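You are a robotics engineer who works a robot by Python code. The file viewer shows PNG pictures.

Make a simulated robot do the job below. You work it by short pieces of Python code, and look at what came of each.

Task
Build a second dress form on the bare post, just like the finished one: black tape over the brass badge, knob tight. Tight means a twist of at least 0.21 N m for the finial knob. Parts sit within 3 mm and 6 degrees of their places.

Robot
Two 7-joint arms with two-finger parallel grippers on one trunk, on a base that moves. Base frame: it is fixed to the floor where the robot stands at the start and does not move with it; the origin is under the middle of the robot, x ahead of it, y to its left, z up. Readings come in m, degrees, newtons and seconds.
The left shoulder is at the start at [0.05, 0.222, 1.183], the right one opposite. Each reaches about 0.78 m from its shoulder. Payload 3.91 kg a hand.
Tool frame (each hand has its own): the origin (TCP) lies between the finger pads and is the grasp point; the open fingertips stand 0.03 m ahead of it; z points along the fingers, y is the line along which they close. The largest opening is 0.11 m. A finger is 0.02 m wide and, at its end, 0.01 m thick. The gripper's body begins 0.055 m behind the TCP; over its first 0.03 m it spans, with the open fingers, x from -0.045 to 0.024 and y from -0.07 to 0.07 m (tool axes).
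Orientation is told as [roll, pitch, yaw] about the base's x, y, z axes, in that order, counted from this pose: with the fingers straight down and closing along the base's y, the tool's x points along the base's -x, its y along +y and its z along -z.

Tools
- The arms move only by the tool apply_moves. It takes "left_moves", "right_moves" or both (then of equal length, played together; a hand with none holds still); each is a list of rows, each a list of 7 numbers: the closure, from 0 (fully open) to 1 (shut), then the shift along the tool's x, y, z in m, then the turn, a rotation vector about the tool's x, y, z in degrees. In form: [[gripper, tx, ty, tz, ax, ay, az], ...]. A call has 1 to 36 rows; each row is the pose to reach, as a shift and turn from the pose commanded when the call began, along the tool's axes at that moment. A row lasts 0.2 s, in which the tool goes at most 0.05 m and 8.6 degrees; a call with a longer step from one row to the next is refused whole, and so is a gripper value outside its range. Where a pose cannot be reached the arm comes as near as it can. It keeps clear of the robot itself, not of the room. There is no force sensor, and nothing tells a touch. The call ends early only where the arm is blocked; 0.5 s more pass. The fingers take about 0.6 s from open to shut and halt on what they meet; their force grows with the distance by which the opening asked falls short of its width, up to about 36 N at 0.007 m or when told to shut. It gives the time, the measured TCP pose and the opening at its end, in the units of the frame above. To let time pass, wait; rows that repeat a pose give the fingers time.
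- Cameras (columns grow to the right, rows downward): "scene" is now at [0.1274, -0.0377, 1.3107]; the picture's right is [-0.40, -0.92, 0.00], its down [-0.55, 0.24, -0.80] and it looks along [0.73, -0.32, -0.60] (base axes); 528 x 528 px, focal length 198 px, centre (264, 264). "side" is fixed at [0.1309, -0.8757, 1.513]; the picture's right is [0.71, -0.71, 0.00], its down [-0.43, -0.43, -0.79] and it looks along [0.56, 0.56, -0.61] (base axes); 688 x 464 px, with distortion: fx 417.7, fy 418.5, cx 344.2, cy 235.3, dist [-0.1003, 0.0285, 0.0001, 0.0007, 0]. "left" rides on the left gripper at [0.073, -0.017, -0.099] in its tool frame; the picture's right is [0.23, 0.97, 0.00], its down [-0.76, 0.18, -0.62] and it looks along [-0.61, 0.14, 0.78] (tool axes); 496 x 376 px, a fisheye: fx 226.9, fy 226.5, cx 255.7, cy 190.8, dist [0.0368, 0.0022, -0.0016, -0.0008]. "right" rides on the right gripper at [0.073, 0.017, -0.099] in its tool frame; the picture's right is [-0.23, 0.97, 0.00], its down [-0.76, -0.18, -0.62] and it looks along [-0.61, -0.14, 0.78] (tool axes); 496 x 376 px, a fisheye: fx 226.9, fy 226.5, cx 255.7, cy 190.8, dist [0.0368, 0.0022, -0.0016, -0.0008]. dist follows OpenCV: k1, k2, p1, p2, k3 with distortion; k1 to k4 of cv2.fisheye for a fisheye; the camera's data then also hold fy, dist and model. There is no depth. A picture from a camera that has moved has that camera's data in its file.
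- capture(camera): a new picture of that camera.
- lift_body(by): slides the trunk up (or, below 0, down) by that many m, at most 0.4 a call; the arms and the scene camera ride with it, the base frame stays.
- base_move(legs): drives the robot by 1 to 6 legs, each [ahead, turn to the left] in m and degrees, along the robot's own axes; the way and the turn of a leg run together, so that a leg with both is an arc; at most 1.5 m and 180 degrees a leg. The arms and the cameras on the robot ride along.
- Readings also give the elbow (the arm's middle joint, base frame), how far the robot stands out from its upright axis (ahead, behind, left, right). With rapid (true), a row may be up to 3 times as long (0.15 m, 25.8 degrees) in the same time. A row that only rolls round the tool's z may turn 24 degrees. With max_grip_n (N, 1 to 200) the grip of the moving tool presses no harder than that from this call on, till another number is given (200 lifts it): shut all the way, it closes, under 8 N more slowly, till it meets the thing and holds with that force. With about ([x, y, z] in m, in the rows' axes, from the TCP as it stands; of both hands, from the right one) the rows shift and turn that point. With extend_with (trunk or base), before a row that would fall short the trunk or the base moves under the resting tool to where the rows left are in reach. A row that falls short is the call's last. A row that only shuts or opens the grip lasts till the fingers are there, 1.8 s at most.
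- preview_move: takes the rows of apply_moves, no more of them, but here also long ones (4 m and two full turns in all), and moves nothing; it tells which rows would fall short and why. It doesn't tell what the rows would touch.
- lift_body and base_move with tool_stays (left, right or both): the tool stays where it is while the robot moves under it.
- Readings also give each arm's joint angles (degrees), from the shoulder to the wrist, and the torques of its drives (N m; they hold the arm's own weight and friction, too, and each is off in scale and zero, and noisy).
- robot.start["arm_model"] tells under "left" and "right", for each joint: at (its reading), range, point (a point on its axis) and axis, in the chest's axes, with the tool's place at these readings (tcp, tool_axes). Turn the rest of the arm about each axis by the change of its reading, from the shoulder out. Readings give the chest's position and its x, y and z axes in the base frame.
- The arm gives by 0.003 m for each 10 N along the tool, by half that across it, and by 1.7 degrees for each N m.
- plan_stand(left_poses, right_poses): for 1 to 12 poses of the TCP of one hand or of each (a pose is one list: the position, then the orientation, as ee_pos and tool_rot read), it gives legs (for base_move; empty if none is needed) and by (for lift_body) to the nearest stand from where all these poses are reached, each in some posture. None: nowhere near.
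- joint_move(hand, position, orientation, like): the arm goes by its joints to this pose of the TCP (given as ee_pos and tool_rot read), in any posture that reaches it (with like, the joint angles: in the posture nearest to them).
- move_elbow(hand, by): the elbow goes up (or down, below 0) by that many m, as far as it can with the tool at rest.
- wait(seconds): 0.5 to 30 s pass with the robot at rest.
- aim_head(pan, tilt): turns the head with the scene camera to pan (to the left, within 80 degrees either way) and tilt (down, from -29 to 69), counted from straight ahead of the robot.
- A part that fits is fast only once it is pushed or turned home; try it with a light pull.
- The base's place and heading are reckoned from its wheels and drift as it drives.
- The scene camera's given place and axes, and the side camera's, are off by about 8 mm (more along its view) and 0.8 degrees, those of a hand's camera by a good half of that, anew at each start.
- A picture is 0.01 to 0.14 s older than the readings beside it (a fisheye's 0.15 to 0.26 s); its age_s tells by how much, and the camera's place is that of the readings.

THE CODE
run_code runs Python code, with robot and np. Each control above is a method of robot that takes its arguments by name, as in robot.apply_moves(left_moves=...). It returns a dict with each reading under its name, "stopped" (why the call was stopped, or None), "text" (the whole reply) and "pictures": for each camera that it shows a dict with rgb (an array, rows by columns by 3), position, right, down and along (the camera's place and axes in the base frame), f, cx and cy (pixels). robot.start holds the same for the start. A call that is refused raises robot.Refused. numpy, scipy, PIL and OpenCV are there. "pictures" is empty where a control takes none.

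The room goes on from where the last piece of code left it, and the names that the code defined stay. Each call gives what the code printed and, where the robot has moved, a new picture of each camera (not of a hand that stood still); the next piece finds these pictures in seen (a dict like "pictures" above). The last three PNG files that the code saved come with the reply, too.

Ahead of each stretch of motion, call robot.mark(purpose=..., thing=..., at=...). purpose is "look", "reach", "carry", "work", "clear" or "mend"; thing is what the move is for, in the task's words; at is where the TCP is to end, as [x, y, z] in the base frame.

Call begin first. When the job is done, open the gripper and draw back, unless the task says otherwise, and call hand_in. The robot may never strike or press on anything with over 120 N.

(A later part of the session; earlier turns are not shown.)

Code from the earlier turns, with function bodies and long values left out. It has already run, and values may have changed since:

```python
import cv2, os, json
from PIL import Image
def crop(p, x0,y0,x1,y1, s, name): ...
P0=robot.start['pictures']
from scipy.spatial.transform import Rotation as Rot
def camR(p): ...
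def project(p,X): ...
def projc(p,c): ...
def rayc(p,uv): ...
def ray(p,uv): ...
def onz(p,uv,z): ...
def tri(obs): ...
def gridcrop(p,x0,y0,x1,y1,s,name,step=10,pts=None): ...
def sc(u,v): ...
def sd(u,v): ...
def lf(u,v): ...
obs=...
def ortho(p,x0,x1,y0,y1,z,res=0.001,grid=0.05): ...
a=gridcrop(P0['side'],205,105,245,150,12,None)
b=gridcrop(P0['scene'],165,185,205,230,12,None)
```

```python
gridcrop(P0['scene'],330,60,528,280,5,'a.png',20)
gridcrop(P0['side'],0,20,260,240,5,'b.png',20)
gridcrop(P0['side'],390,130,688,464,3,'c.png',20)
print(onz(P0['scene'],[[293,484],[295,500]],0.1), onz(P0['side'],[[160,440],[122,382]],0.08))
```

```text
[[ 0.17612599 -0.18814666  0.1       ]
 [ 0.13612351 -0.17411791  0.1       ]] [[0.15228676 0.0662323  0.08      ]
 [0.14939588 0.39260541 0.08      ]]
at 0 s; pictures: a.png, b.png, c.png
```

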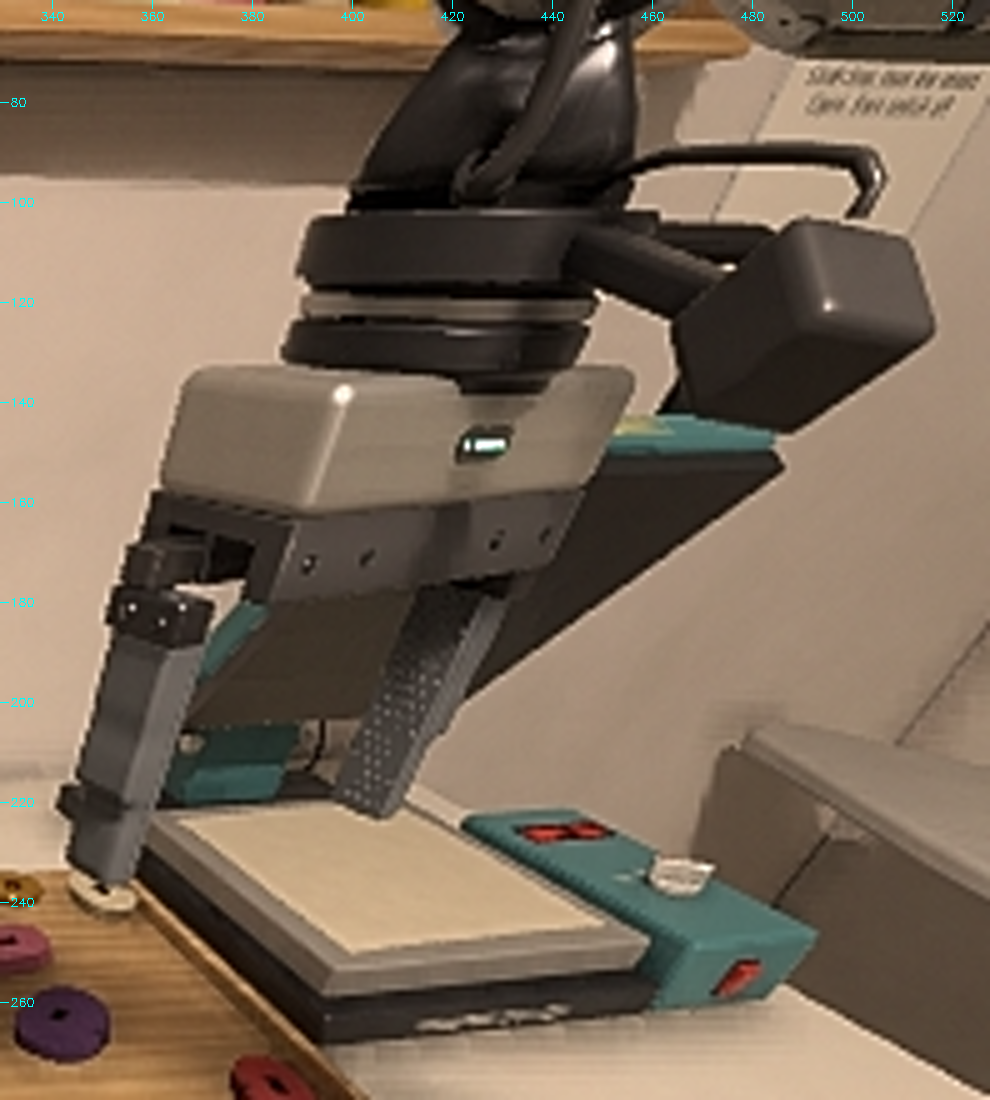

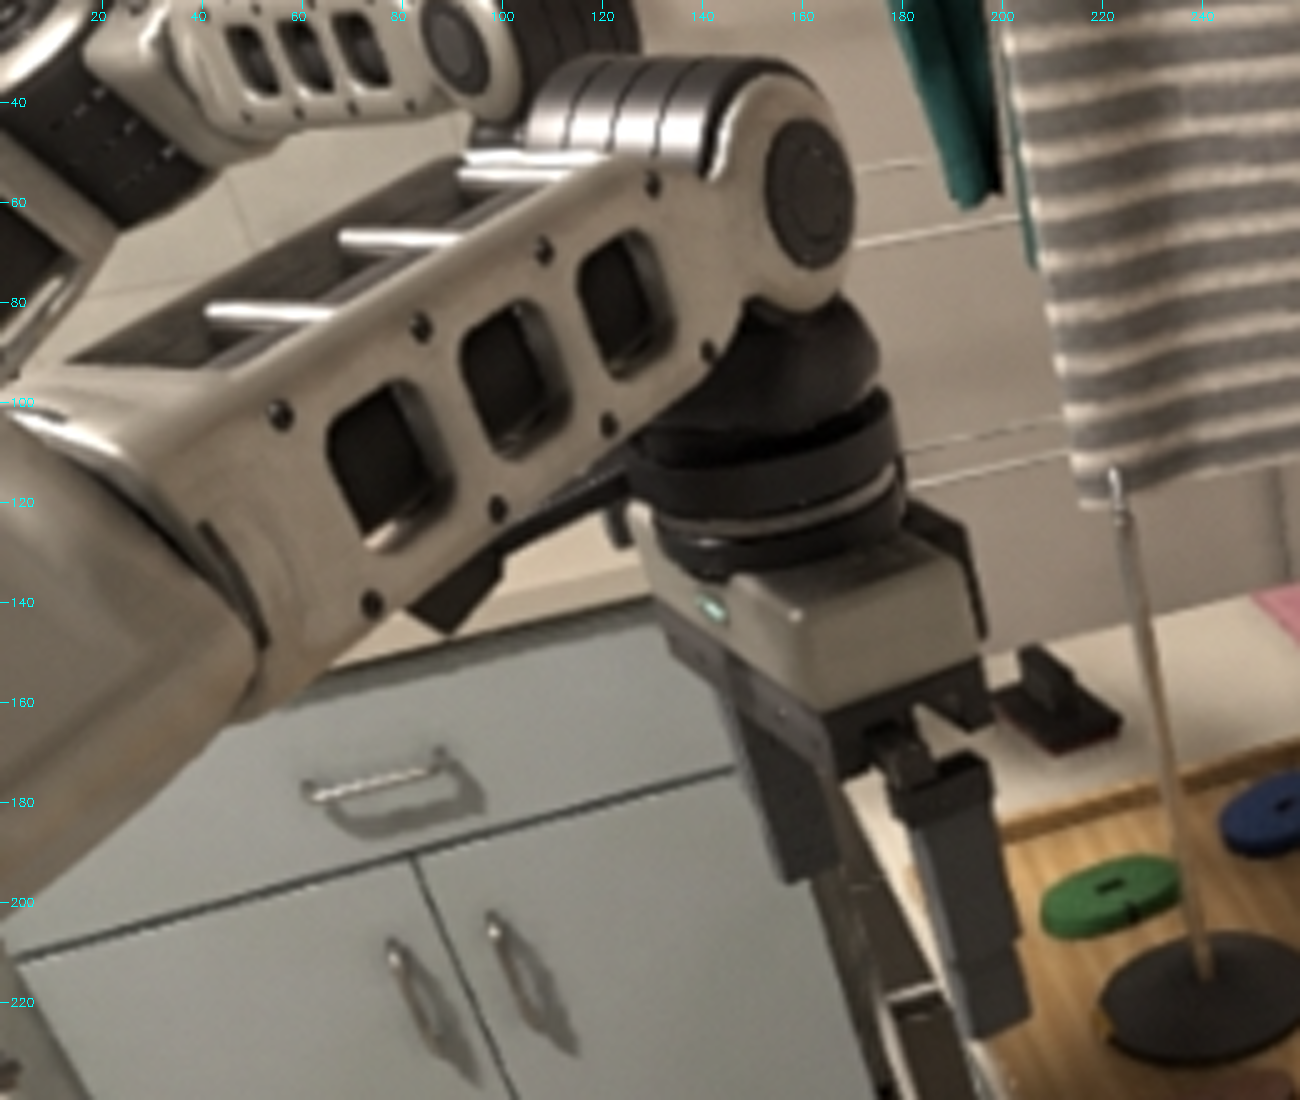

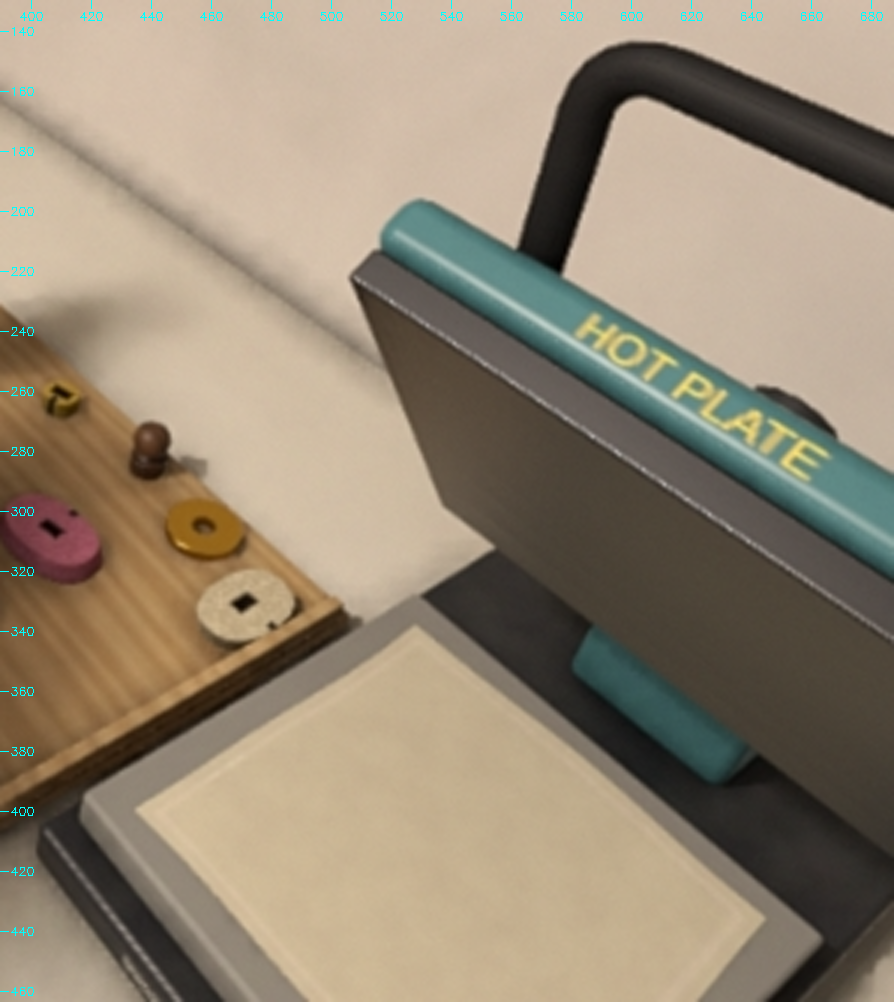

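```python
S,D=P0['scene'],P0['side']
print('platen FL',tri([(S,(395.5,253)),(D,(417,396))]))
print('pad FL',tri([(S,(400,250)),(D,(435,399))]))
print('pad BL',tri([(S,(366,223.5)),(D,(528,338))]))
print('lid BL low',tri([(S,(367,204.5)),(D,(537,298))]))
print('tray FR',tri([(S,(418,300)),(D,(316,447))]))
print('tray BL rim',tri([(S,(155.5,247)),(D,(305.5,157))]))
print('rim BR',tri([(S,(357,234)),(D,(502,329))]))
print('rim FR',tri([(S,(417,293)),(D,(319,436))]))
for t in (0.6,0.7,0.8,0.9): print(t, D['position']+ray(D,(507,222))[0]*t, S['position']+ray(S,(486,153))[0]*t*1.3)
print('wall',onz(D,[(400,165),(510,248)],0.86))
print('shelf',[S['position']+ray(S,(228,68))[0]*t for t in (0.7,0.8,0.9)])
def toolR(rpy):
    return Rot.from_euler('xyz',rpy,degrees=True).as_matrix()@np.diag([-1.,1,-1])
def rpy_of(R): return Rot.from_matrix(R@np.diag([-1.,1,-1])).as_euler('xyz',degrees=True)
st=robot.start
def boxpts(lo,hi): return np.array([[x,y,z] for x in (lo[0],hi[0]) for y in (lo[1],hi[1]) for z in (lo[2],hi[2])])
EDG=[(0,1),(0,2),(0,4),(1,3),(1,5),(2,3),(2,6),(3,7),(4,5),(4,6),(5,7),(6,7)]
def draw(p,box,s,polys,name):
    x0,y0,x1,y1=box
    c=gridcrop(p,x0,y0,x1,y1,s,None,20)
    for X,col in polys:
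        for a,b in EDG:
            uv=project(p,np.linspace(X[a],X[b],8)); q=((uv-[x0,y0]+0.5)*s).astype(np.int32)
            cv2.polylines(c,[q],False,col,1)
    if name: Image.fromarray(c).save(name)
    return c
polys=[]
for h,sg in (('left',-1),('right',1)):
    R=toolR(st[h+'_tool_rot']); T=np.array(st[h+'_ee_pos'])
    polys.append((boxpts([-0.045,-0.07,-0.085],[0.024,0.07,-0.055])@R.T+T,(0,255,0)))
    polys.append((boxpts([-0.01,0.055,-0.055],[0.01,0.065,0.03])@R.T+T,(255,255,0)))
    polys.append((boxpts([-0.01,-0.065,-0.055],[0.01,-0.055,0.03])@R.T+T,(255,255,0)))
    p=P0[h]; polys.append((boxpts([-0.014,-0.014,-0.03],[0.014,0.014,0.0])@camR(p)+p['position'],(255,0,0)))
draw(S,(330,60,528,280),5,polys,'a.png'); draw(D,(60,60,260,240),5,polys,'b.png'); draw(S,(30,60,230,280),5,polys,'c.png');
```

```text
platen FL (array([ 0.47573006, -0.69955968,  0.91280963]), [array([1.1, 1.4]), array([ 1.8, -3.4])])
pad FL (array([ 0.4838135 , -0.72587784,  0.91788674]), [array([0.3, 0.4]), array([ 0.6, -1.1])])
pad BL (array([ 0.69592325, -0.77771794,  0.92024032]), [array([-0., -0.]), array([0. , 0.1])])
lid BL low (array([ 0.70932392, -0.76322544,  1.00364515]), [array([0.1, 0.2]), array([ 0.2, -0.4])])
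tray FR (array([ 0.318629  , -0.62829639,  0.86090898]), [array([1., 1.]), array([ 1.5, -2. ])])
tray BL rim (array([0.92104661, 0.09484193, 0.88268608]), [array([0.1, 0.3]), array([ 0.1, -0.3])])
rim BR (array([ 0.69460712, -0.72908797,  0.89004851]), [array([-1.1, -2.3]), array([-2.3,  5.5])])
rim FR (array([ 0.32904272, -0.62588223,  0.88088025]), [array([1.2, 1.3]), array([ 1.8, -2.5])])
0.6 [ 0.60725719 -0.71108237  1.18745049] [ 0.41967681 -0.75679656  1.23372229]
0.7 [ 0.68665006 -0.6836461   1.13319224] [ 0.46838961 -0.87664598  1.22089267]
0.8 [ 0.76604292 -0.65620983  1.07893399] [ 0.51710241 -0.99649541  1.20806305]
0.9 [ 0.84543579 -0.62877356  1.02467574] [ 0.56581521 -1.11634484  1.19523343]
wall [[ 1.13086111 -0.13597456  0.86      ]
 [ 0.98847825 -0.60501337  0.86      ]]
shelf [array([ 0.79502003, -0.22765133,  1.40128058]), array([ 0.89039431, -0.25478723,  1.41422066]), array([ 0.9857686 , -0.28192313,  1.42716074])]
at 0 s; pictures: a.png, b.png, c.png
```

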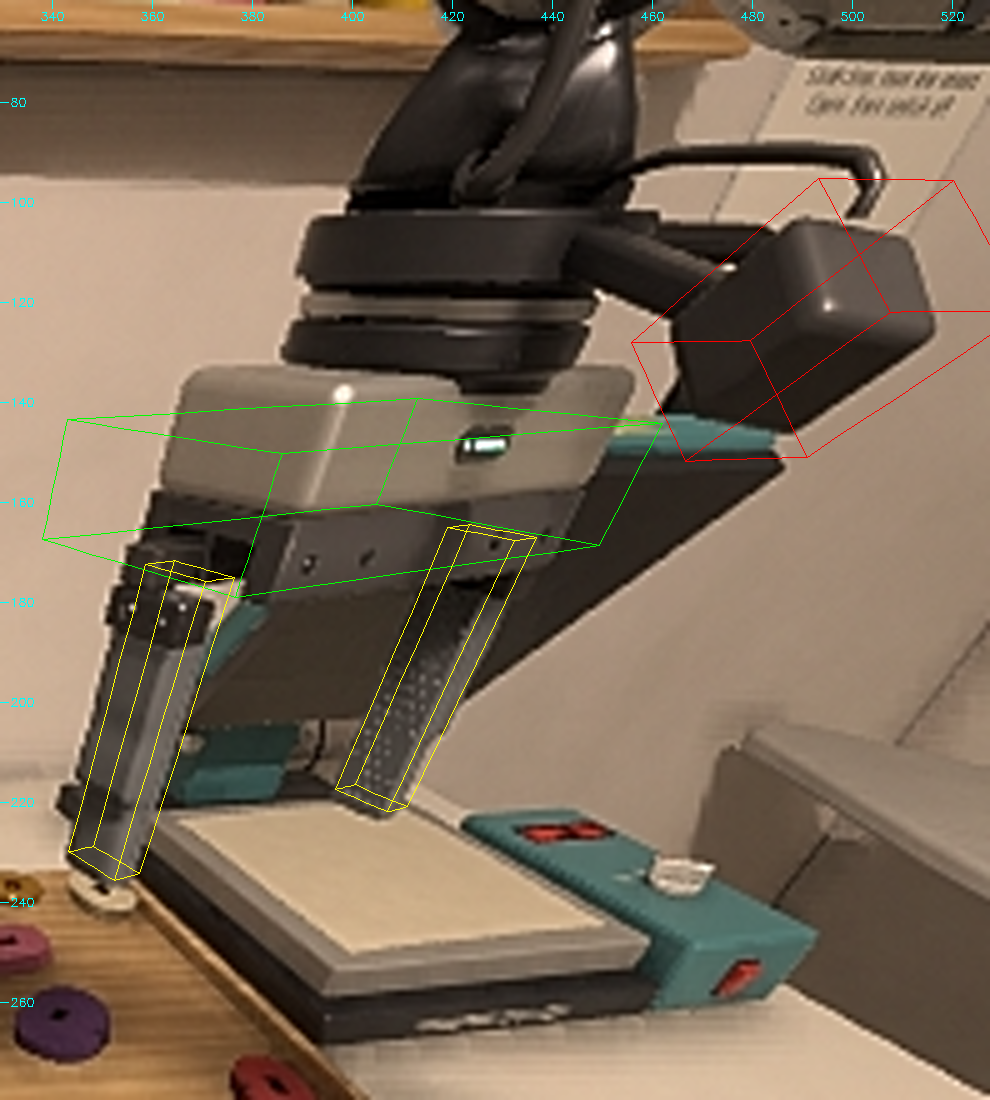

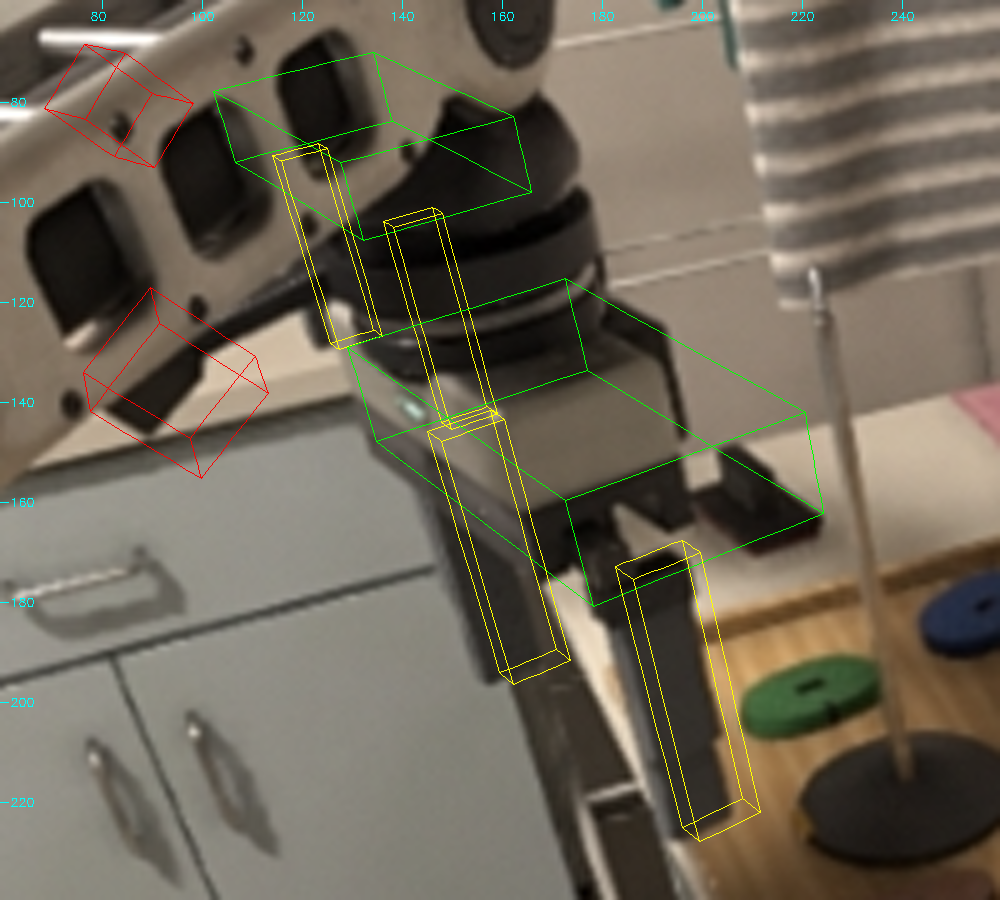

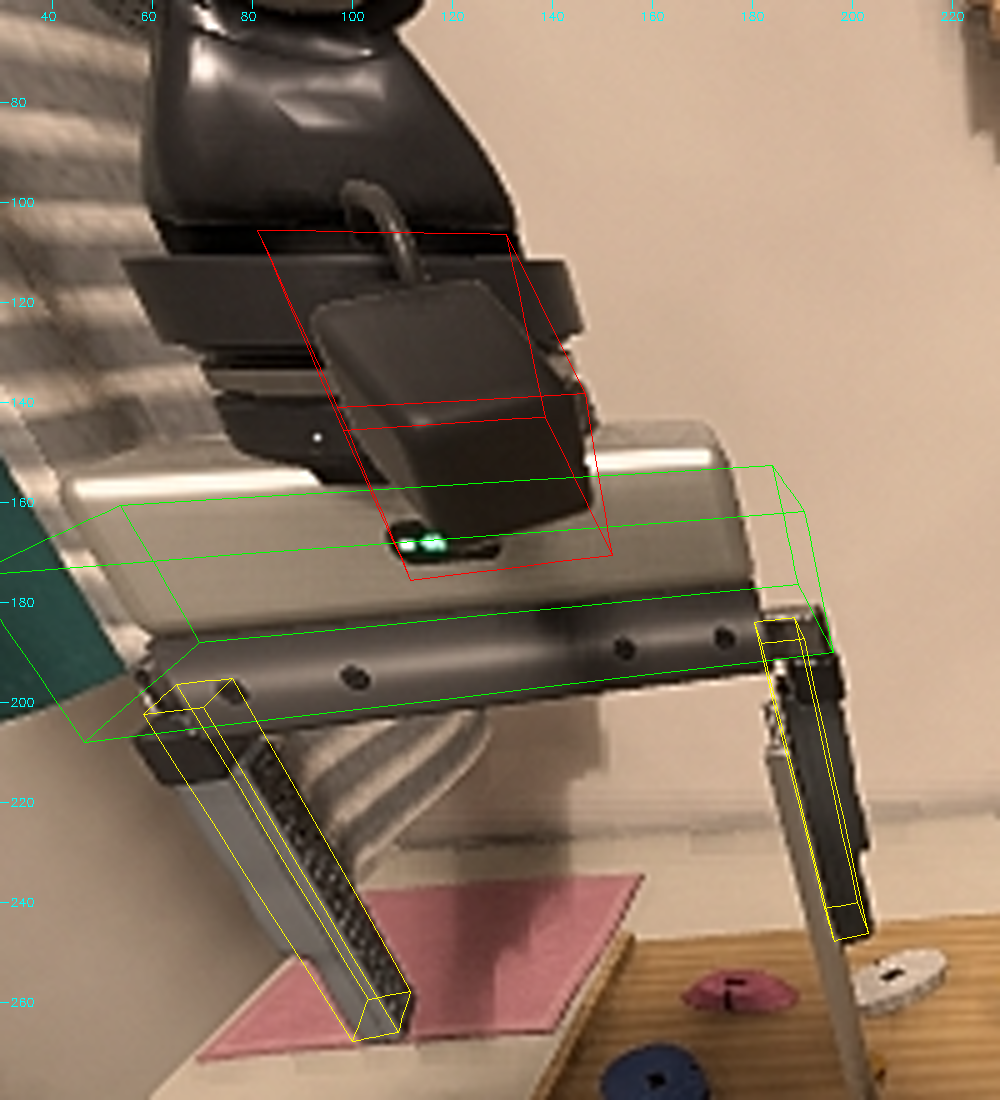

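```python
import scipy; print(scipy.__version__)
AM=robot.start['arm_model']
def rotm(a,q): return Rot.from_rotvec(np.asarray(a)/np.linalg.norm(a)*np.radians(q)).as_matrix()
def fk_all(h,q):
    m=AM[h]; R=np.eye(3); t=np.zeros(3); P=[];A=[]
    for i in range(7):
        p=np.array(m['point'][i]); a=np.array(m['axis'][i])
        P.append(R@p+t); A.append(R@a)
        r=rotm(a,q[i]-m['at'][i]); t=t+R@(p-r@p); R=R@r
    return np.array(P),np.array(A),R@np.array(m['tcp'])+t,R@np.array(m['tool_axes']).T
np.set_printoptions(precision=4,suppress=True,linewidth=200)
for h in ('left','right'):
    for x in fk_all(h,np.zeros(7)): print(x)
import os; print(os.cpu_count())
gridcrop(S,230,280,528,528,4,'a.png',20); gridcrop(D,0,240,240,464,4,'b.png',20);
```

```text
1.16.1
[[ 0.05    0.1578  0.    ]
 [ 0.05    0.2222  0.    ]
 [ 0.05    0.2223 -0.0893]
 [ 0.07    0.2223 -0.2976]
 [ 0.05    0.2223 -0.3898]
 [ 0.0499  0.2223 -0.5856]
 [ 0.0499  0.2223 -0.6406]]
[[ 0.     -1.      0.    ]
 [ 1.      0.      0.    ]
 [-0.      0.      1.    ]
 [-0.     -1.     -0.    ]
 [ 0.0001 -0.      1.    ]
 [ 0.0001 -1.     -0.    ]
 [ 0.      0.      1.    ]]
[ 0.0499  0.2223 -0.7756]
[[-1.     -0.0001 -0.    ]
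 [-0.0001  1.     -0.    ]
 [ 0.     -0.     -1.    ]]
[[ 0.05   -0.1578  0.    ]
 [ 0.05   -0.2222  0.    ]
 [ 0.05   -0.2221 -0.0893]
 [ 0.07   -0.2222 -0.2976]
 [ 0.05   -0.2222 -0.3898]
 [ 0.05   -0.2221 -0.5857]
 [ 0.0501 -0.2221 -0.6407]]
[[ 0.     -1.      0.    ]
 [-1.      0.     -0.    ]
 [ 0.0001  0.     -1.    ]
 [-0.0001 -1.      0.    ]
 [ 0.      0.     -1.    ]
 [-0.0001 -1.     -0.    ]
 [ 0.0001  0.     -1.    ]]
[ 0.05   -0.222  -0.7757]
[[-1.      0.0002  0.0001]
 [ 0.0002  1.      0.    ]
 [-0.0001  0.     -1.    ]]
2
at 0 s; pictures: a.png, b.png
```

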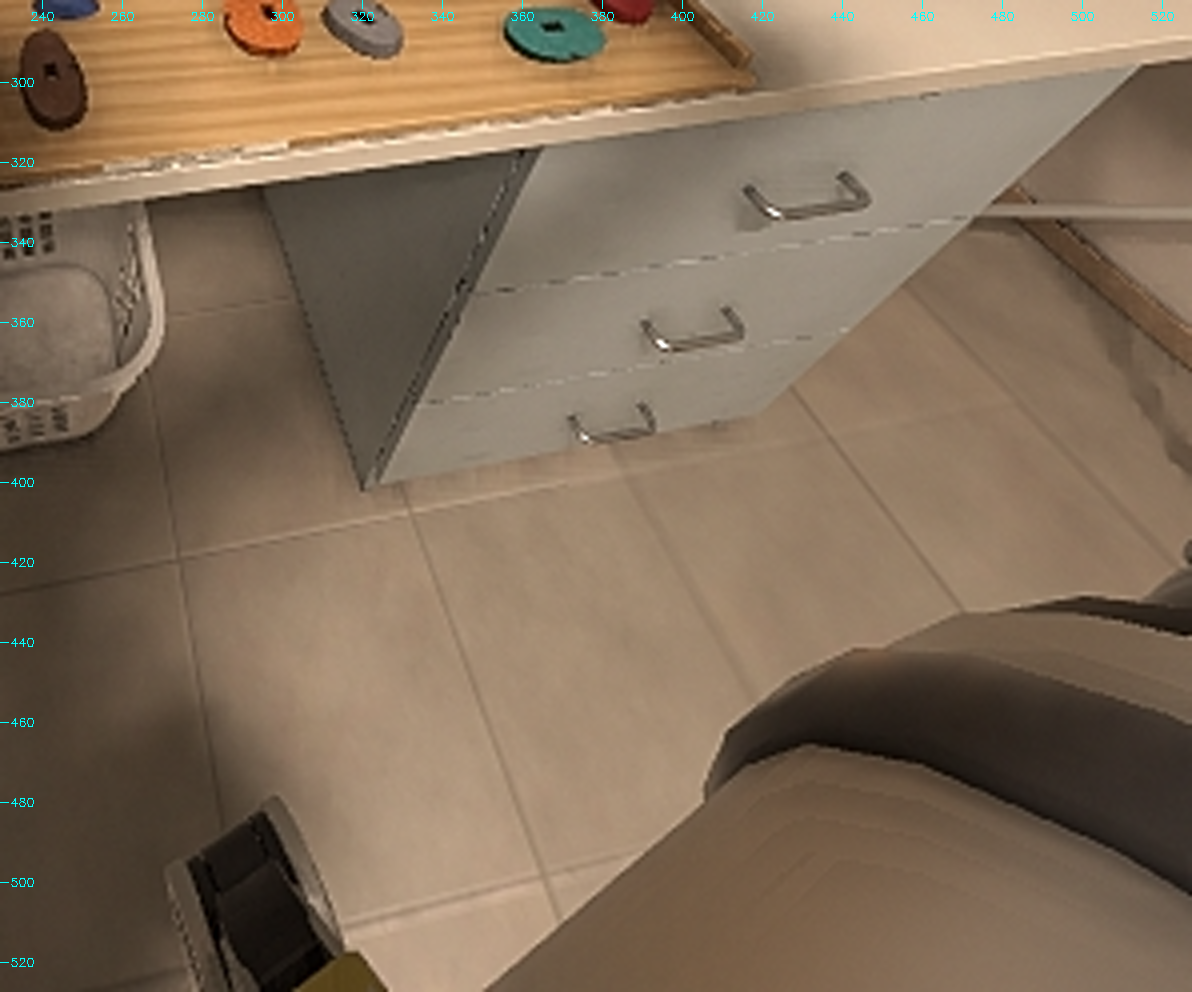

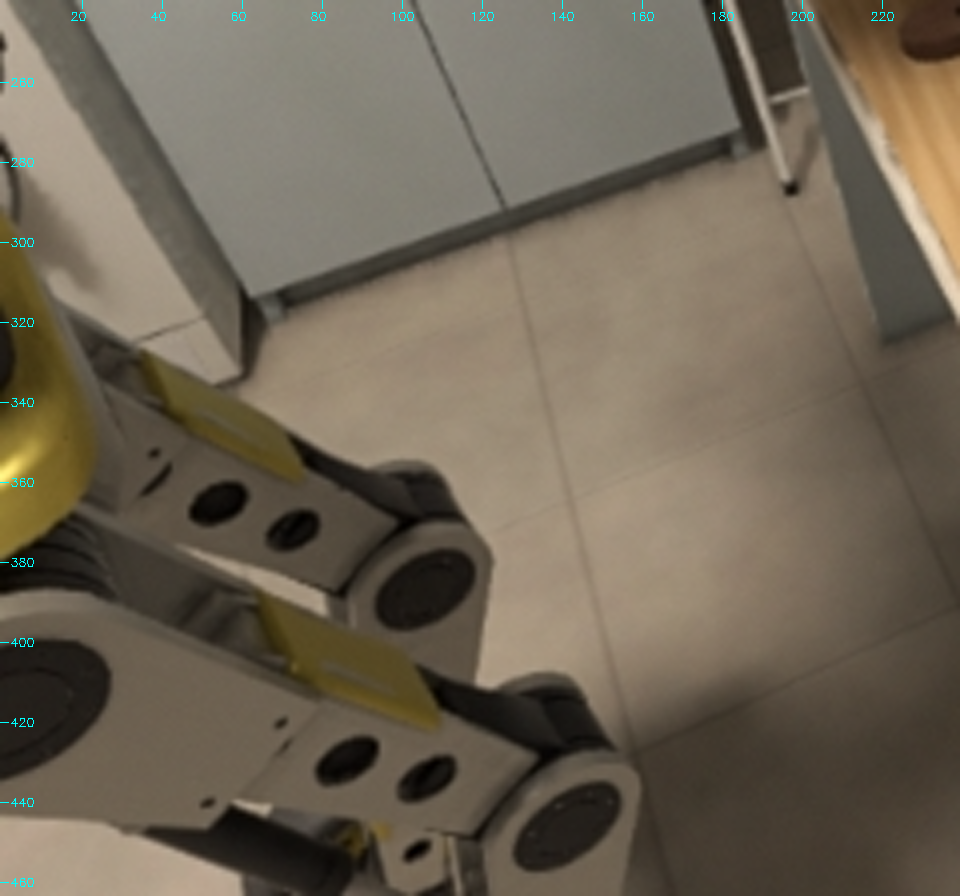

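```python
print('knee',tri([(S,(292,481)),(D,(158,434))]))
print('cab',onz(S,[(320,402),(420,383)],0.0), onz(S,[(165,388),(262,388)],0.25))
lib='''
import numpy as np
from scipy.spatial.transform import Rotation as Rot
RNG=np.array([[-66,170],[-23,147],[-147,147],[2,144],[-164,164],[-115,115],[-172,172]],float)
T0=np.diag([-1.,1,-1])
def Ry(a): return Rot.from_euler('y',np.reshape(a,(-1,1))).as_matrix()
def Rz(a): return Rot.from_euler('z',np.reshape(a,(-1,1))).as_matrix()
def graspR(az,tilt):
    a,t=np.radians(az),np.radians(tilt)
    z=np.array([np.sin(t)*np.cos(a),np.sin(t)*np.sin(a),-np.cos(t)]); y=np.array([-np.sin(a),np.cos(a),0])
    return np.stack([np.cross(y,z),y,z],1)
U=np.array([0.02,0,-0.2976]); F=np.array([-0.02,0,-0.288])
_q4=np.radians(np.linspace(8,144,400)); _d=np.linalg.norm(U+Ry(-_q4)@F,axis=1)
PSI=np.radians(np.arange(-180,180,5.))
def ik(h,T,R,stand):
    """all swivels; stand=(x,y,heading,chest z). returns q (n,7), elbow (n,3), margin (n), psi"""
    s=1 if h=='left' else -1
    B=Rz(np.radians(stand[2]))[0]; o=np.array([stand[0],stand[1],stand[3]])
    Tl=B.T@(T-o); Rl=B.T@R
    Sh=np.array([0.05,s*0.2222,0]); W=Tl-0.19*Rl[:,2]-Sh; d=np.linalg.norm(W)
    if d>_d[0] or d<_d[-1]: return None
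    q4=np.interp(-d,-_d,_q4); w0=U+Ry(-q4)[0]@F; n0=w0/d; n=W/d
    e0=U-n0*(U@n0); e0/=np.linalg.norm(e0)
    dn=np.array([0,0,-1.]); e=dn-n*(dn@n); e/=np.linalg.norm(e); e2=np.cross(n,e)*s
    E=np.cos(PSI)[:,None]*e+np.sin(PSI)[:,None]*e2
    M=np.stack([np.broadcast_to(n,E.shape),E,np.cross(n,E)],2)@np.stack([n0,e0,np.cross(n0,e0)],0)
    a=Rot.from_matrix(M).as_euler('YXZ')
    Wr=np.transpose(M@Ry(-q4)[0],(0,2,1))@Rl@T0
    b=Rot.from_matrix(Wr).as_euler('ZYZ')
    wrap=lambda x:(x+np.pi)%(2*np.pi)-np.pi
    a2=np.stack([wrap(a[:,0]+np.pi),wrap(np.pi-a[:,1]),wrap(a[:,2]+np.pi)],1)
    b2=np.stack([wrap(b[:,0]+np.pi),-b[:,1],wrap(b[:,2]+np.pi)],1)
    Q=[]
    for aa in (a,a2):
        for bb in (b,b2):
            q=np.degrees(np.stack([-aa[:,0],s*aa[:,1],s*aa[:,2],np.full(len(aa),q4),s*bb[:,0],-bb[:,1],s*bb[:,2]],1))
            q[:,1]=(q[:,1]+90)%360-90
            Q.append(q)
    Q=np.stack(Q)
    mg=np.minimum(Q-RNG[:,0],RNG[:,1]-Q).min(2)
    el=(Sh+M@U)@B.T+o
    return Q,el,mg
'''
open('lib.py','w').write(lib); exec(lib)
import warnings; warnings.filterwarnings('ignore')
for h in ('left','right'):
    Q,el,mg=ik(h,np.array(st[h+'_ee_pos']),toolR(st[h+'_tool_rot']),(0,0,0,1.183))
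    i=np.argmin(np.linalg.norm(el-st[h+'_elbow'],axis=1)); print(np.degrees(PSI[i]),Q[:,i],el[i]); print(st[h+'_joint angles'])
    for b in range(4): print(b,np.degrees(PSI[mg[b]>0]))
```

```text
knee (array([ 0.16  , -0.1471,  0.4344]), [array([1.6, 4.1]), array([ 3. , -2.3])])
cab [[ 0.3935 -0.5     0.    ]
 [ 0.2352 -1.1209  0.    ]] [[ 0.6887  0.2434  0.25  ]
 [ 0.5027 -0.1887  0.25  ]]
110.0 [[ 122.504    14.623   -95.3757   86.7442  121.1221  -94.7783   71.973 ]
 [ 122.504    14.623   -95.3757   86.7442  -58.8779   94.7783 -108.027 ]
 [ -57.496   165.377    84.6243   86.7442  121.1221  -94.7783   71.973 ]
 [ -57.496   165.377    84.6243   86.7442  -58.8779   94.7783 -108.027 ]] [0.2981 0.2781 1.3389]
[121.6, 14.6, -94.2, 86.5, 120.3, -95.7, 72.4]
0 [ 80.  85.  90.  95. 100. 105. 110. 115. 120. 125. 130. 135. 140. 145. 150. 155. 160.]
1 [ 80.  85.  90.  95. 100. 105. 110. 115. 120. 125. 130. 135. 140. 145. 150. 155. 160. 165. 170.]
2 []
3 []
110.0 [[ 177.6833   56.399  -156.7845  112.1401  128.534   -93.501    31.0264]
 [ 177.6833   56.399  -156.7845  112.1401  -51.466    93.501  -148.9736]
 [  -2.3167  123.601    23.2155  112.1401  128.534   -93.501    31.0264]
 [  -2.3167  123.601    23.2155  112.1401  -51.466    93.501  -148.9736]] [ 0.0753 -0.4657  1.3534]
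[-3.6, 121.7, 25.8, 112.4, -52.6, 95.1, -147.5]
0 [-155. -150.   80.   85.   90.   95.  100.]
1 [-155. -150.   80.   85.   90.   95.  100.]
2 [ 80.  85.  90.  95. 100. 105. 110. 115. 120. 125. 130. 135.]
3 [ 80.  85.  90.  95. 100. 105. 110. 115. 120. 125. 130. 135.]
at 0 s; pictures: none, as the robot has not moved
```

```python
lib2='''
HD=np.radians(-14.); NN=np.array([np.cos(HD),np.sin(HD),0]); TT=np.array([-np.sin(HD),np.cos(HD),0])
def gridbox(lo,hi,st=0.012):
    ax=[np.linspace(a,b,max(2,int(np.ceil((b-a)/st))+1)) for a,b in zip(lo,hi)]
    G=np.stack(np.meshgrid(*ax,indexing='ij'),-1).reshape(-1,3)
    m=((np.abs(G-lo)<1e-9)|(np.abs(G-hi)<1e-9)).any(1)
    return G[m]
def ring(r,z,n=20): a=np.linspace(0,2*np.pi,n,endpoint=False); return np.stack([r*np.cos(a),r*np.sin(a),np.full(n,z)],1)
def handpts(h,w):
    s=-1 if h=='left' else 1
    C=np.array([[-s*0.23,0.97,0],[-0.76,-s*0.18,-0.62],[-0.61,-s*0.14,0.78]])
    body=np.vstack([gridbox([-0.024,-0.06,-0.1],[0.024,0.06,-0.055]),gridbox([-0.045,-0.04,-0.105],[-0.024,0.04,-0.055]),
      ring(0.042,-0.115),ring(0.042,-0.135),ring(0.04,-0.16),ring(0.05,-0.19),ring(0.045,-0.215),
      gridbox([-0.013,-0.013,-0.045],[0.013,0.013,0.0])@C+[0.073,s*0.017,-0.099]])
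    f=np.vstack([gridbox([-0.01,w/2,0.012],[0.01,w/2+0.010,0.03],0.005),gridbox([-0.01,w/2,-0.055],[0.01,w/2+0.014,0.012],0.007)])
    return body,np.vstack([f,f*[1,-1,1]])
def sd_cyl(X,c,r,top): 
    a=np.hypot(X[...,0]-c[0],X[...,1]-c[1])-r; b=X[...,2]-top
    return np.where((a>0)&(b>0),np.hypot(a,b),np.maximum(a,b))
def sd_ell(X,c,a,b,tape,top):
    t=np.radians(tape); dx=X[...,0]-c[0]; dy=X[...,1]-c[1]
    u=dx*np.cos(t)+dy*np.sin(t); v=-dx*np.sin(t)+dy*np.cos(t)
    r=np.hypot(u,v); k=(np.abs(u/b)**2.3+np.abs(v/a)**2.3)**(1/2.3)
    d=r*(1-1/np.maximum(k,1e-6)); e=X[...,2]-top
    return np.where((d>0)&(e>0),np.hypot(d,e),np.maximum(d,e))
def sd_box(X,lo,hi):
    Y=np.stack([X@NN,X@TT,X[...,2]],-1); q=np.maximum(np.array(lo)-Y,Y-np.array(hi))
    return np.linalg.norm(np.maximum(q,0),axis=-1)+np.minimum(q.max(-1),0)
'''
exec(lib2)
ZT=0.872; POST=np.array([0.576,-0.046]); REF=np.array([0.638,-0.345]); BADGE=166.
# name: x,y,tape,long,short,thick
PARTS={'spool':(0.801,-0.272,None,.026,.026,.042),'washerB':(0.7166,-0.622,None,.048,.048,.005),
'blue':(0.714,0.077,-75,.085,.06,.014),'yellow':(0.718,-0.190,105,.088,.06,.014),'green':(0.594,0.074,-95,.084,.056,.014),
'pink':(0.636,-0.551,-4,.078,.054,.014),'gray':(0.476,-0.383,-77,.068,.048,.014),'red':(0.424,-0.600,70,.062,.046,.014),
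'cream':(0.671,-0.681,-100,.066,.05,.014),'teal':(0.410,-0.512,164,.072,.058,.014),'orange':(0.510,-0.317,76,.078,.062,.014),
'purple':(0.541,-0.522,-155,.084,.064,.014),'white':(0.777,-0.089,23,.09,.058,.014),'brown':(0.516,-0.138,-97,.09,.046,.014),
'pinkS':(0.813,0.022,147,.088,.038,.014),'blueS':(0.5935,-0.176,-25,.055,.03,.014),'neck':(0.752,-0.470,180,.028,.024,.014),
'washerS':(0.687,-0.05,None,.024,.024,.004),'knob':(0.741,-0.5575,None,.024,.024,.044)}
ORDER=list(PARTS)
SEAT={'spool':0.893,'washerB':0.935}
for i,k in enumerate(ORDER[2:17]): SEAT[k]=0.94+i*0.0137
SEAT['washerS']=1.146; SEAT['knob']=1.15
def env(X,name,post=True):
    i=ORDER.index(name); d={}
    if post:
        d['post']=sd_cyl(X,POST,0.007,1.168); d['pbase']=sd_cyl(X,POST,0.056,0.893)
        if i>2: d['stack']=sd_cyl(X,POST,0.045,SEAT[name])
    d['ref']=np.minimum(np.minimum(sd_cyl(X,REF,0.048,1.125),sd_cyl(X,REF,0.016,1.2)),sd_cyl(X,REF,0.056,0.893))
    d['hot']=np.minimum(sd_box(X,[0.61,-1.2,0.8],[1.0,-0.55,0.92]),sd_box(X,[0.70,-1.2,0.8],[1.0,-0.555,1.35]))
    d['rim']=np.minimum(sd_box(X,[0.46,-0.54,0.8],[0.87,-0.524,0.887]),sd_box(X,[0.46,0.30,0.8],[0.87,0.32,0.887]))
    for k in ORDER[i+1:]:
        x,y,tp,a,b,t=PARTS[k]; d[k]=sd_ell(X,(x,y),a/2,b/2,tp or 0,ZT+t)
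    return d
def tcp_for(c,zb,R,tilt): return np.array([c[0],c[1],zb+0.001])-R@np.array([0.01 if tilt>0 else 0,0,0.03])
def width(name,az):
    x,y,tp,a,b,t=PARTS[name]; r=np.radians(az-(tp or 0)); return np.hypot(a*np.cos(r),b*np.sin(r))
def handclear(h,T,R,w,name,post=True):
    X=np.vstack(handpts(h,w))@R.T+T; d={k:v.min() for k,v in env(X,name,post).items()}; k=min(d,key=d.get); return d[k],k
def armok(h,T,R,stand):
    r=ik(h,T,R,stand)
    if r is None: return -99
    Q,el,mg=r; W=T-0.19*R[:,2]
    seg=el[:,None,:]+np.linspace(0,1,8)[None,:,None]*(W-el)[:,None,:]
    c=np.minimum(np.minimum(sd_cyl(seg,POST,0.007,1.168),sd_cyl(seg,REF,0.04,1.2)),seg[...,2]-0.89).min(1)
    ok=(c>0.065)&(PSI>np.radians(10))&(PSI<np.radians(150))
    return mg[:,ok].max() if ok.any() else -99
wrap=lambda a:(a+180)%360-180
TILT=42
AZ=np.arange(-164,196,15.)
for name in ORDER[:17]:
    x,y,tp,a,b,t=PARTS[name]; out=[]
    for azp in AZ:
        az=wrap(azp-(BADGE-tp)) if tp is not None else azp
        R=graspR(az,TILT); c,k=handclear('right',tcp_for((x,y),ZT,R,TILT),R,min(0.11,width(name,az)+0.014),name)
        if c>0.002: out.append('%d>%d(%d)'%(az,azp,c*1000))
    print(name,' '.join(out))
```

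```text
spool -164>-164(49) -149>-149(51) -134>-134(48) -119>-119(45) -104>-104(40) -89>-89(27) -74>-74(27) -59>-59(27) -44>-44(26) -29>-29(26) -14>-14(12) 61>61(9) 76>76(33) 91>91(39) 106>106(59) 121>121(67) 136>136(67) 151>151(60) 166>166(54) 181>181(50)
washerB -149>-149(3) -134>-134(9) -119>-119(10) -104>-104(10) -89>-89(10) -74>-74(4) -44>-44(4) -29>-29(2) 1>1(5) 16>16(4) 151>151(5) 166>166(3) 181>181(5)
blue 0>-119(2) 15>-104(4) 60>-59(10) 75>-44(16) 90>-29(15) 105>-14(10) -165>76(2) -150>91(5) -135>106(11) -120>121(18) -105>136(19) -90>151(17) -75>166(8)
yellow 135>-164(23) 150>-149(22) 165>-134(25) -180>-119(30) -165>-104(36) -150>-89(41) -135>-74(28) -120>-59(26) -105>-44(26) -90>-29(29) -75>-14(23) -60>1(17) -15>46(19) 0>61(26) 15>76(23) 105>166(17) 120>181(21)
green -65>-164(25) -50>-149(19) -35>-134(15) -20>-119(17) -5>-104(16) 10>-89(10) 145>46(3) 160>61(13) 175>76(16) -170>91(16) -155>106(17) -140>121(24) -125>136(30) -110>151(37) -95>166(40) -80>181(34)
pink 26>-164(22) 41>-149(13) 116>-74(10) 131>-59(11) 146>-44(15) 161>-29(24) 176>-14(19) -169>1(19) -154>16(16) -139>31(11) -124>46(12) -64>106(4) -49>121(22) -34>136(29) -19>151(26) -4>166(28) 11>181(32)
gray 13>-104(2) 28>-89(9) 43>-74(20) 58>-59(26) 73>-44(26) 88>-29(20) 103>-14(8) -122>121(12) -107>136(26) -92>151(17) -77>166(8)
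red -140>-44(5) -125>-29(13) -110>-14(22) -95>1(22) -80>16(12) -65>31(4) 40>136(4) 55>151(11) 70>166(6) 85>181(13)
cream -100>166(3)
teal -166>-164(26) -151>-149(30) -136>-134(41) -121>-119(36) -106>-104(35) -91>-89(44) -76>-74(46) -61>-59(46) -46>-44(52) -31>-29(63) -16>-14(69) -1>1(66) 14>16(57) 29>31(54) 44>46(33) 59>61(25) 74>76(25) 89>91(25) 104>106(14) 119>121(3) 134>136(26) 149>151(39) 164>166(26) 179>181(26)
orange 106>-164(7) -134>-44(3) -119>-29(12) -104>-14(15) -89>1(17) -74>16(21) -59>31(30) -44>46(42) -29>61(54) -14>76(65) 1>91(56) 16>106(45) 31>121(32) 46>136(22) 61>151(17) 76>166(15) 91>181(13)
purple -80>-119(30) -65>-104(57) -50>-89(79) -35>-74(88) -20>-59(88) -5>-44(85) 10>-29(77) 25>-14(55) 40>1(34) 55>16(29) 115>76(13) 130>91(39) 145>106(61) 160>121(39) 175>136(10) -170>151(23) -155>166(24)
white 53>-164(24) 68>-149(30) 83>-134(34) 98>-119(40) 113>-104(48) 128>-89(36) 143>-74(24) 158>-59(18) 173>-44(12) -172>-29(10) -157>-14(20) -142>1(30) -127>16(27) -112>31(26) -97>46(26) -82>61(33) -67>76(37) -52>91(28) -37>106(2) 23>166(24) 38>181(29)
brown -37>-134(2) -22>-119(9) -7>-104(11) 8>-89(14) 23>-74(21) 38>-59(18) 53>-44(12) 68>-29(6) 83>-14(5) 98>1(12) 143>46(4) 158>61(3)
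pinkS 177>-164(20) -168>-149(25) -153>-134(32) -138>-119(26) -123>-104(31) -108>-89(40) -93>-74(40) -78>-59(35) -63>-44(25) -48>-29(19) -33>-14(15) -18>1(17) -3>16(23) 12>31(12) 27>46(16) 42>61(37) 57>76(45) 72>91(64) 87>106(58) 102>121(46) 117>136(33) 132>151(24) 147>166(19) 162>181(19)
blueS 5>-164(29) 20>-149(33) 35>-134(36) 50>-119(34) 65>-104(13) 140>-29(2) 155>-14(27) 170>1(28) -175>16(29) -160>31(23) -145>46(11) -25>166(5) -10>181(19)
neck -150>-164(43) -135>-149(47) -120>-134(53) -105>-119(34) -90>-104(12) 0>-14(19) 15>1(28) 30>16(12) 45>31(10) 60>46(10) 75>61(13) 90>76(13) 105>91(11) 120>106(10) 135>121(11) 150>136(27) 165>151(40) -180>166(41) -165>181(42)
at 0 s; pictures: none, as the robot has not moved
```

```python
for uv in [(25,355),(0,292),(158,434),(123,382)]:
    d=ray(D,uv)[0]; print(uv,[ (D['position']+d*(y-D['position'][1])/d[1]).round(3) for y in (-0.18,-0.1,0,0.1)])
OPT={'spool':[('left',a,b,42) for a in (-44,-29,-14) for b in (-60,-14)]+[('right',a,b,42) for a in (-29,61,76) for b in (30,76)],
'washerB':[('right',a,30,42) for a in (1,16,-44)],
'blue':[('left',15,-104,42)],'yellow':[('right',15,76,42),('left',-75,-14,42)],'green':[('left',-5,-104,42)],
'pink':[('right',a,wrap(a+170),0) for a in (-4,86,176,-94)],'gray':[('right',103,-14,42),('left',13,-104,42)],'red':[('right',-110,-14,42),('right',-80,16,42),('left',-110,-14,42)],
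'cream':[('right',-100,166,0),('right',80,-14,0)],'teal':[('right',-16,-14,42),('right',74,76,42)],'orange':[('right',-14,76,42),('left',-104,-14,42)],'purple':[('right',25,-14,42)],
'white':[('left',113,-104,0),('left',-67,76,0)],'brown':[('left',-7,-104,0)],'pinkS':[('left',-123,-104,0),('left',57,76,0)],'blueS':[('left',65,-104,0),('left',-115,76,0)],
'neck':[('right',0,-14,0),('right',90,76,0)],'washerS':[('left',-60,-14,0)],'knob':[('right',0,0,0)]}
def stand_of(n,t,hd,z): p=n*NN+t*TT; return (p[0],p[1],hd,z)
def evalopt(name,o,stand):
    h,a,b,tl=o; x,y=PARTS[name][:2]; Ra=graspR(a,tl); Rb=graspR(b,tl)
    return [armok(h,tcp_for((x,y),ZT,Ra,tl),Ra,stand),armok(h,tcp_for(POST,1.18,Rb,tl),Rb,stand),armok(h,tcp_for(POST,SEAT[name],Rb,tl),Rb,stand)]
for n in (0.18,0.23,0.27):
  for t in (-0.2,-0.13,-0.06):
    for z in (1.183,):
        stand=stand_of(n,t,-14,z)
        print(n,t,z,' '.join('%s:%d'%(k,max(min(evalopt(k,o,stand)) for o in OPT[k])) for k in ORDER))
```

```text
(25, 355) [array([ 0.03 , -0.18 ,  0.924]), array([ 0.018, -0.1  ,  0.857]), array([0.004, 0.   , 0.772]), array([-0.011,  0.1  ,  0.687])]
(0, 292) [array([ 0.054, -0.18 ,  1.064]), array([ 0.045, -0.1  ,  1.012]), array([0.034, 0.   , 0.947]), array([0.023, 0.1  , 0.883])]
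(158, 434) [array([ 0.15 , -0.18 ,  0.483]), array([ 0.152, -0.1  ,  0.364]), array([0.155, 0.   , 0.216]), array([0.158, 0.1  , 0.068])]
(123, 382) [array([ 0.143, -0.18 ,  0.725]), array([ 0.144, -0.1  ,  0.635]), array([ 0.146, -0.   ,  0.521]), array([0.147, 0.1  , 0.408])]
0.18 -0.2 1.183 spool:22 washerB:0 blue:29 yellow:5 green:15 pink:-99 gray:10 red:-5 cream:-99 teal:5 orange:5 purple:-27 white:-99 brown:18 pinkS:-99 blueS:-6 neck:-99 washerS:-99 knob:-99
0.18 -0.13 1.183 spool:15 washerB:14 blue:31 yellow:20 green:8 pink:-99 gray:1 red:8 cream:-99 teal:20 orange:17 purple:-5 white:20 brown:8 pinkS:20 blueS:-99 neck:-99 washerS:20 knob:-99
0.18 -0.06 1.183 spool:16 washerB:27 blue:29 yellow:34 green:4 pink:-99 gray:7 red:20 cream:-99 teal:34 orange:9 purple:7 white:24 brown:-1 pinkS:24 blueS:-99 neck:-99 washerS:24 knob:-99
0.23 -0.2 1.183 spool:-1 washerB:0 blue:27 yellow:8 green:9 pink:-99 gray:6 red:-7 cream:-99 teal:8 orange:8 purple:-23 white:19 brown:11 pinkS:19 blueS:-99 neck:-99 washerS:19 knob:-99
0.23 -0.13 1.183 spool:0 washerB:12 blue:21 yellow:22 green:0 pink:-99 gray:-1 red:5 cream:-12 teal:22 orange:10 purple:-8 white:17 brown:-4 pinkS:17 blueS:-99 neck:-12 washerS:17 knob:-12
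0.23 -0.06 1.183 spool:14 washerB:25 blue:19 yellow:36 green:-99 pink:-99 gray:3 red:10 cream:7 teal:35 orange:1 purple:4 white:22 brown:-99 pinkS:22 blueS:-99 neck:7 washerS:22 knob:7
0.27 -0.2 1.183 spool:1 washerB:-2 blue:20 yellow:9 green:5 pink:-99 gray:2 red:-10 cream:-99 teal:9 orange:9 purple:-25 white:14 brown:3 pinkS:16 blueS:-99 neck:-99 washerS:19 knob:-99
0.27 -0.13 1.183 spool:0 washerB:10 blue:14 yellow:22 green:-99 pink:-99 gray:-4 red:1 cream:-8 teal:18 orange:5 purple:-10 white:12 brown:-99 pinkS:14 blueS:-99 neck:-8 washerS:19 knob:-8
0.27 -0.06 1.183 spool:12 washerB:22 blue:10 yellow:29 green:-99 pink:-99 gray:0 red:4 cream:8 teal:28 orange:-99 purple:1 white:13 brown:-99 pinkS:16 blueS:-99 neck:8 washerS:21 knob:8
at 0 s; pictures: none, as the robot has not moved
```

```python
for stand in (stand_of(0.23,-0.08,-14,1.183),stand_of(0.25,-0.1,-14,1.235),stand_of(0.22,-0.1,0,1.21),stand_of(0.22,-0.15,10,1.21)):
    print(np.round(stand,3))
    for k in ORDER: print('  ',k,' | '.join('%s %d>%d: %s'%(o[0][0],o[1],o[2],np.round(evalopt(k,o,stand)).astype(int)) for o in OPT[k][:8]))
```

```text
[  0.204  -0.133 -14.      1.183]
   spool l -44>-60: [-99   9   3] | l -44>-14: [-99   2 -99] | l -29>-60: [-99   9   3] | l -29>-14: [-99   2 -99] | l -14>-60: [-99   9   3] | l -14>-14: [-99   2 -99] | r -29>30: [10 24 23] | r -29>76: [10 32 33]
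   washerB r 1>30: [66 24 22] | r 16>30: [67 24 22] | r -44>30: [53 24 22]
   blue l 15>-104: [19 29 21]
   yellow r 15>76: [37 32 33] | l -75>-14: [ 48   2 -99]
   green l -5>-104: [-99  29  19]
   pink r -4>166: [ 40   2 -99] | r 86>-104: [ 40   2 -99] | r 176>-14: [ 40   2 -99] | r -94>76: [ 40   2 -99]
   gray r 103>-14: [35  5  0] | l 13>-104: [-9 29 19]
   red r -110>-14: [14  5  0] | r -80>16: [10 18 14] | l -110>-14: [-21   2 -99]
   cream r -100>166: [26  2  5] | r 80>-14: [26  2  5]
   teal r -16>-14: [-99   5   1] | r 74>76: [32 32 33]
   orange r -14>76: [ 4 32 33] | l -104>-14: [-99   2 -99]
   purple r 25>-14: [27  5  1]
   white l 113>-104: [39 21 21] | l -67>76: [39 21 21]
   brown l -7>-104: [-99  21  22]
   pinkS l -123>-104: [40 21 24] | l 57>76: [40 21 24]
   blueS l 65>-104: [-99  21  25] | l -115>76: [-99  21  25]
   neck r 0>-14: [32  2  4] | r 90>76: [32  2  4]
   washerS l -60>-14: [41 21 24]
   knob r 0>0: [18  2  4]
[  0.218  -0.158 -14.      1.235]
   spool l -44>-60: [40  0  7] | l -44>-14: [ 40 -99 -99] | l -29>-60: [-1  0  7] | l -29>-14: [ -1 -99 -99] | l -14>-60: [4 0 7] | l -14>-14: [  4 -99 -99] | r -29>30: [ 6 18 20] | r -29>76: [ 6 29 29]
   washerB r 1>30: [64 18 19] | r 16>30: [69 18 19] | r -44>30: [53 18 19]
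   blue l 15>-104: [23 21 22]
   yellow r 15>76: [33 29 29] | l -75>-14: [ 48 -99 -99]
   green l -5>-104: [ 4 21 19]
   pink r -4>166: [ 45   0 -99] | r 86>-104: [ 45   0 -99] | r 176>-14: [ 45   0 -99] | r -94>76: [ 45   0 -99]
   gray r 103>-14: [36 -2 -3] | l 13>-104: [-4 21 18]
   red r -110>-14: [16 -2 -4] | r -80>16: [13 12 10] | l -110>-14: [-14 -99 -99]
   cream r -100>166: [38  0  1] | r 80>-14: [38  0  1]
   teal r -16>-14: [ 0 -2 -4] | r 74>76: [32 29 29]
   orange r -14>76: [11 29 29] | l -104>-14: [ 35 -99 -99]
   purple r 25>-14: [27 -2 -5]
   white l 113>-104: [44 22 13] | l -67>76: [44 22 13]
   brown l -7>-104: [ 1 22 14]
   pinkS l -123>-104: [44 22 14] | l 57>76: [44 22 14]
   blueS l 65>-104: [-99  22  16] | l -115>76: [-99  22  16]
   neck r 0>-14: [38  0  1] | r 90>76: [38  0  1]
   washerS l -60>-14: [42 22 18]
   knob r 0>0: [31  0  1]
[ 0.189 -0.15   0.     1.21 ]
   spool l -44>-60: [-99  18  19] | l -44>-14: [-99   9   9] | l -29>-60: [-99  18  19] | l -29>-14: [-99   9   9] | l -14>-60: [ 4 18 19] | l -14>-14: [4 9 9] | r -29>30: [-99  33  33] | r -29>76: [-99  38  39]
   washerB r 1>30: [57 33 30] | r 16>30: [65 33 30] | r -44>30: [53 33 30]
   blue l 15>-104: [37 41 38]
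   yellow r 15>76: [44 38 34] | l -75>-14: [45  9  3]
   green l -5>-104: [12 41 36]
   pink r -4>166: [ 43  17 -99] | r 86>-104: [ 43  17 -99] | r 176>-14: [ 43  17 -99] | r -94>76: [ 43  17 -99]
   gray r 103>-14: [29 12  9] | l 13>-104: [-15  41  35]
   red r -110>-14: [14 12 10] | r -80>16: [ 6 26 23] | l -110>-14: [-99   9   0]
   cream r -100>166: [43 17 19] | r 80>-14: [43 17 19]
   teal r -16>-14: [-99  12  10] | r 74>76: [29 38 31]
   orange r -14>76: [ 3 38 31] | l -104>-14: [ 30   9 -99]
   purple r 25>-14: [22 12 10]
   white l 113>-104: [-99  29  34] | l -67>76: [-99  29  34]
   brown l -7>-104: [12 29 35]
   pinkS l -123>-104: [-99  29  34] | l 57>76: [-99  29  34]
   blueS l 65>-104: [-3 29 32] | l -115>76: [-3 29 32]
   neck r 0>-14: [41 17 18] | r 90>76: [41 17 18]
   washerS l -60>-14: [42 29 32]
   knob r 0>0: [43 17 17]
[ 0.177 -0.199 10.     1.21 ]
   spool l -44>-60: [-99  30  30] | l -44>-14: [-99  16  16] | l -29>-60: [ 4 30 30] | l -29>-14: [ 4 16 16] | l -14>-60: [ 2 30 30] | l -14>-14: [ 2 16 16] | r -29>30: [-99  33  33] | r -29>76: [-99  38  39]
   washerB r 1>30: [46 33 29] | r 16>30: [53 33 29] | r -44>30: [44 33 29]
   blue l 15>-104: [49 37 50]
   yellow r 15>76: [38 38 34] | l -75>-14: [-99  16  11]
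   green l -5>-104: [22 37 50]
   pink r -4>166: [ 43  19 -99] | r 86>-104: [ 43  19 -99] | r 176>-14: [ 43  19 -99] | r -94>76: [ 43  19 -99]
   gray r 103>-14: [21 13 10] | l 13>-104: [-10  37  48]
   red r -110>-14: [11 13 11] | r -80>16: [ 0 27 23] | l -110>-14: [-99  16   8]
   cream r -100>166: [45 19 22] | r 80>-14: [45 19 22]
   teal r -16>-14: [-99  13  11] | r 74>76: [20 38 31]
   orange r -14>76: [ 4 38 31] | l -104>-14: [30 16  8]
   purple r 25>-14: [14 13 11]
   white l 113>-104: [-99  29  36] | l -67>76: [-99  29  36]
   brown l -7>-104: [38 29 34]
   pinkS l -123>-104: [-99  29  33] | l 57>76: [-99  29  33]
   blueS l 65>-104: [ 5 29 33] | l -115>76: [ 5 29 33]
   neck r 0>-14: [42 19 20] | r 90>76: [42 19 20]
   washerS l -60>-14: [-99  29  31]
   knob r 0>0: [43 19 20]
at 0 s; pictures: none, as the robot has not moved
```

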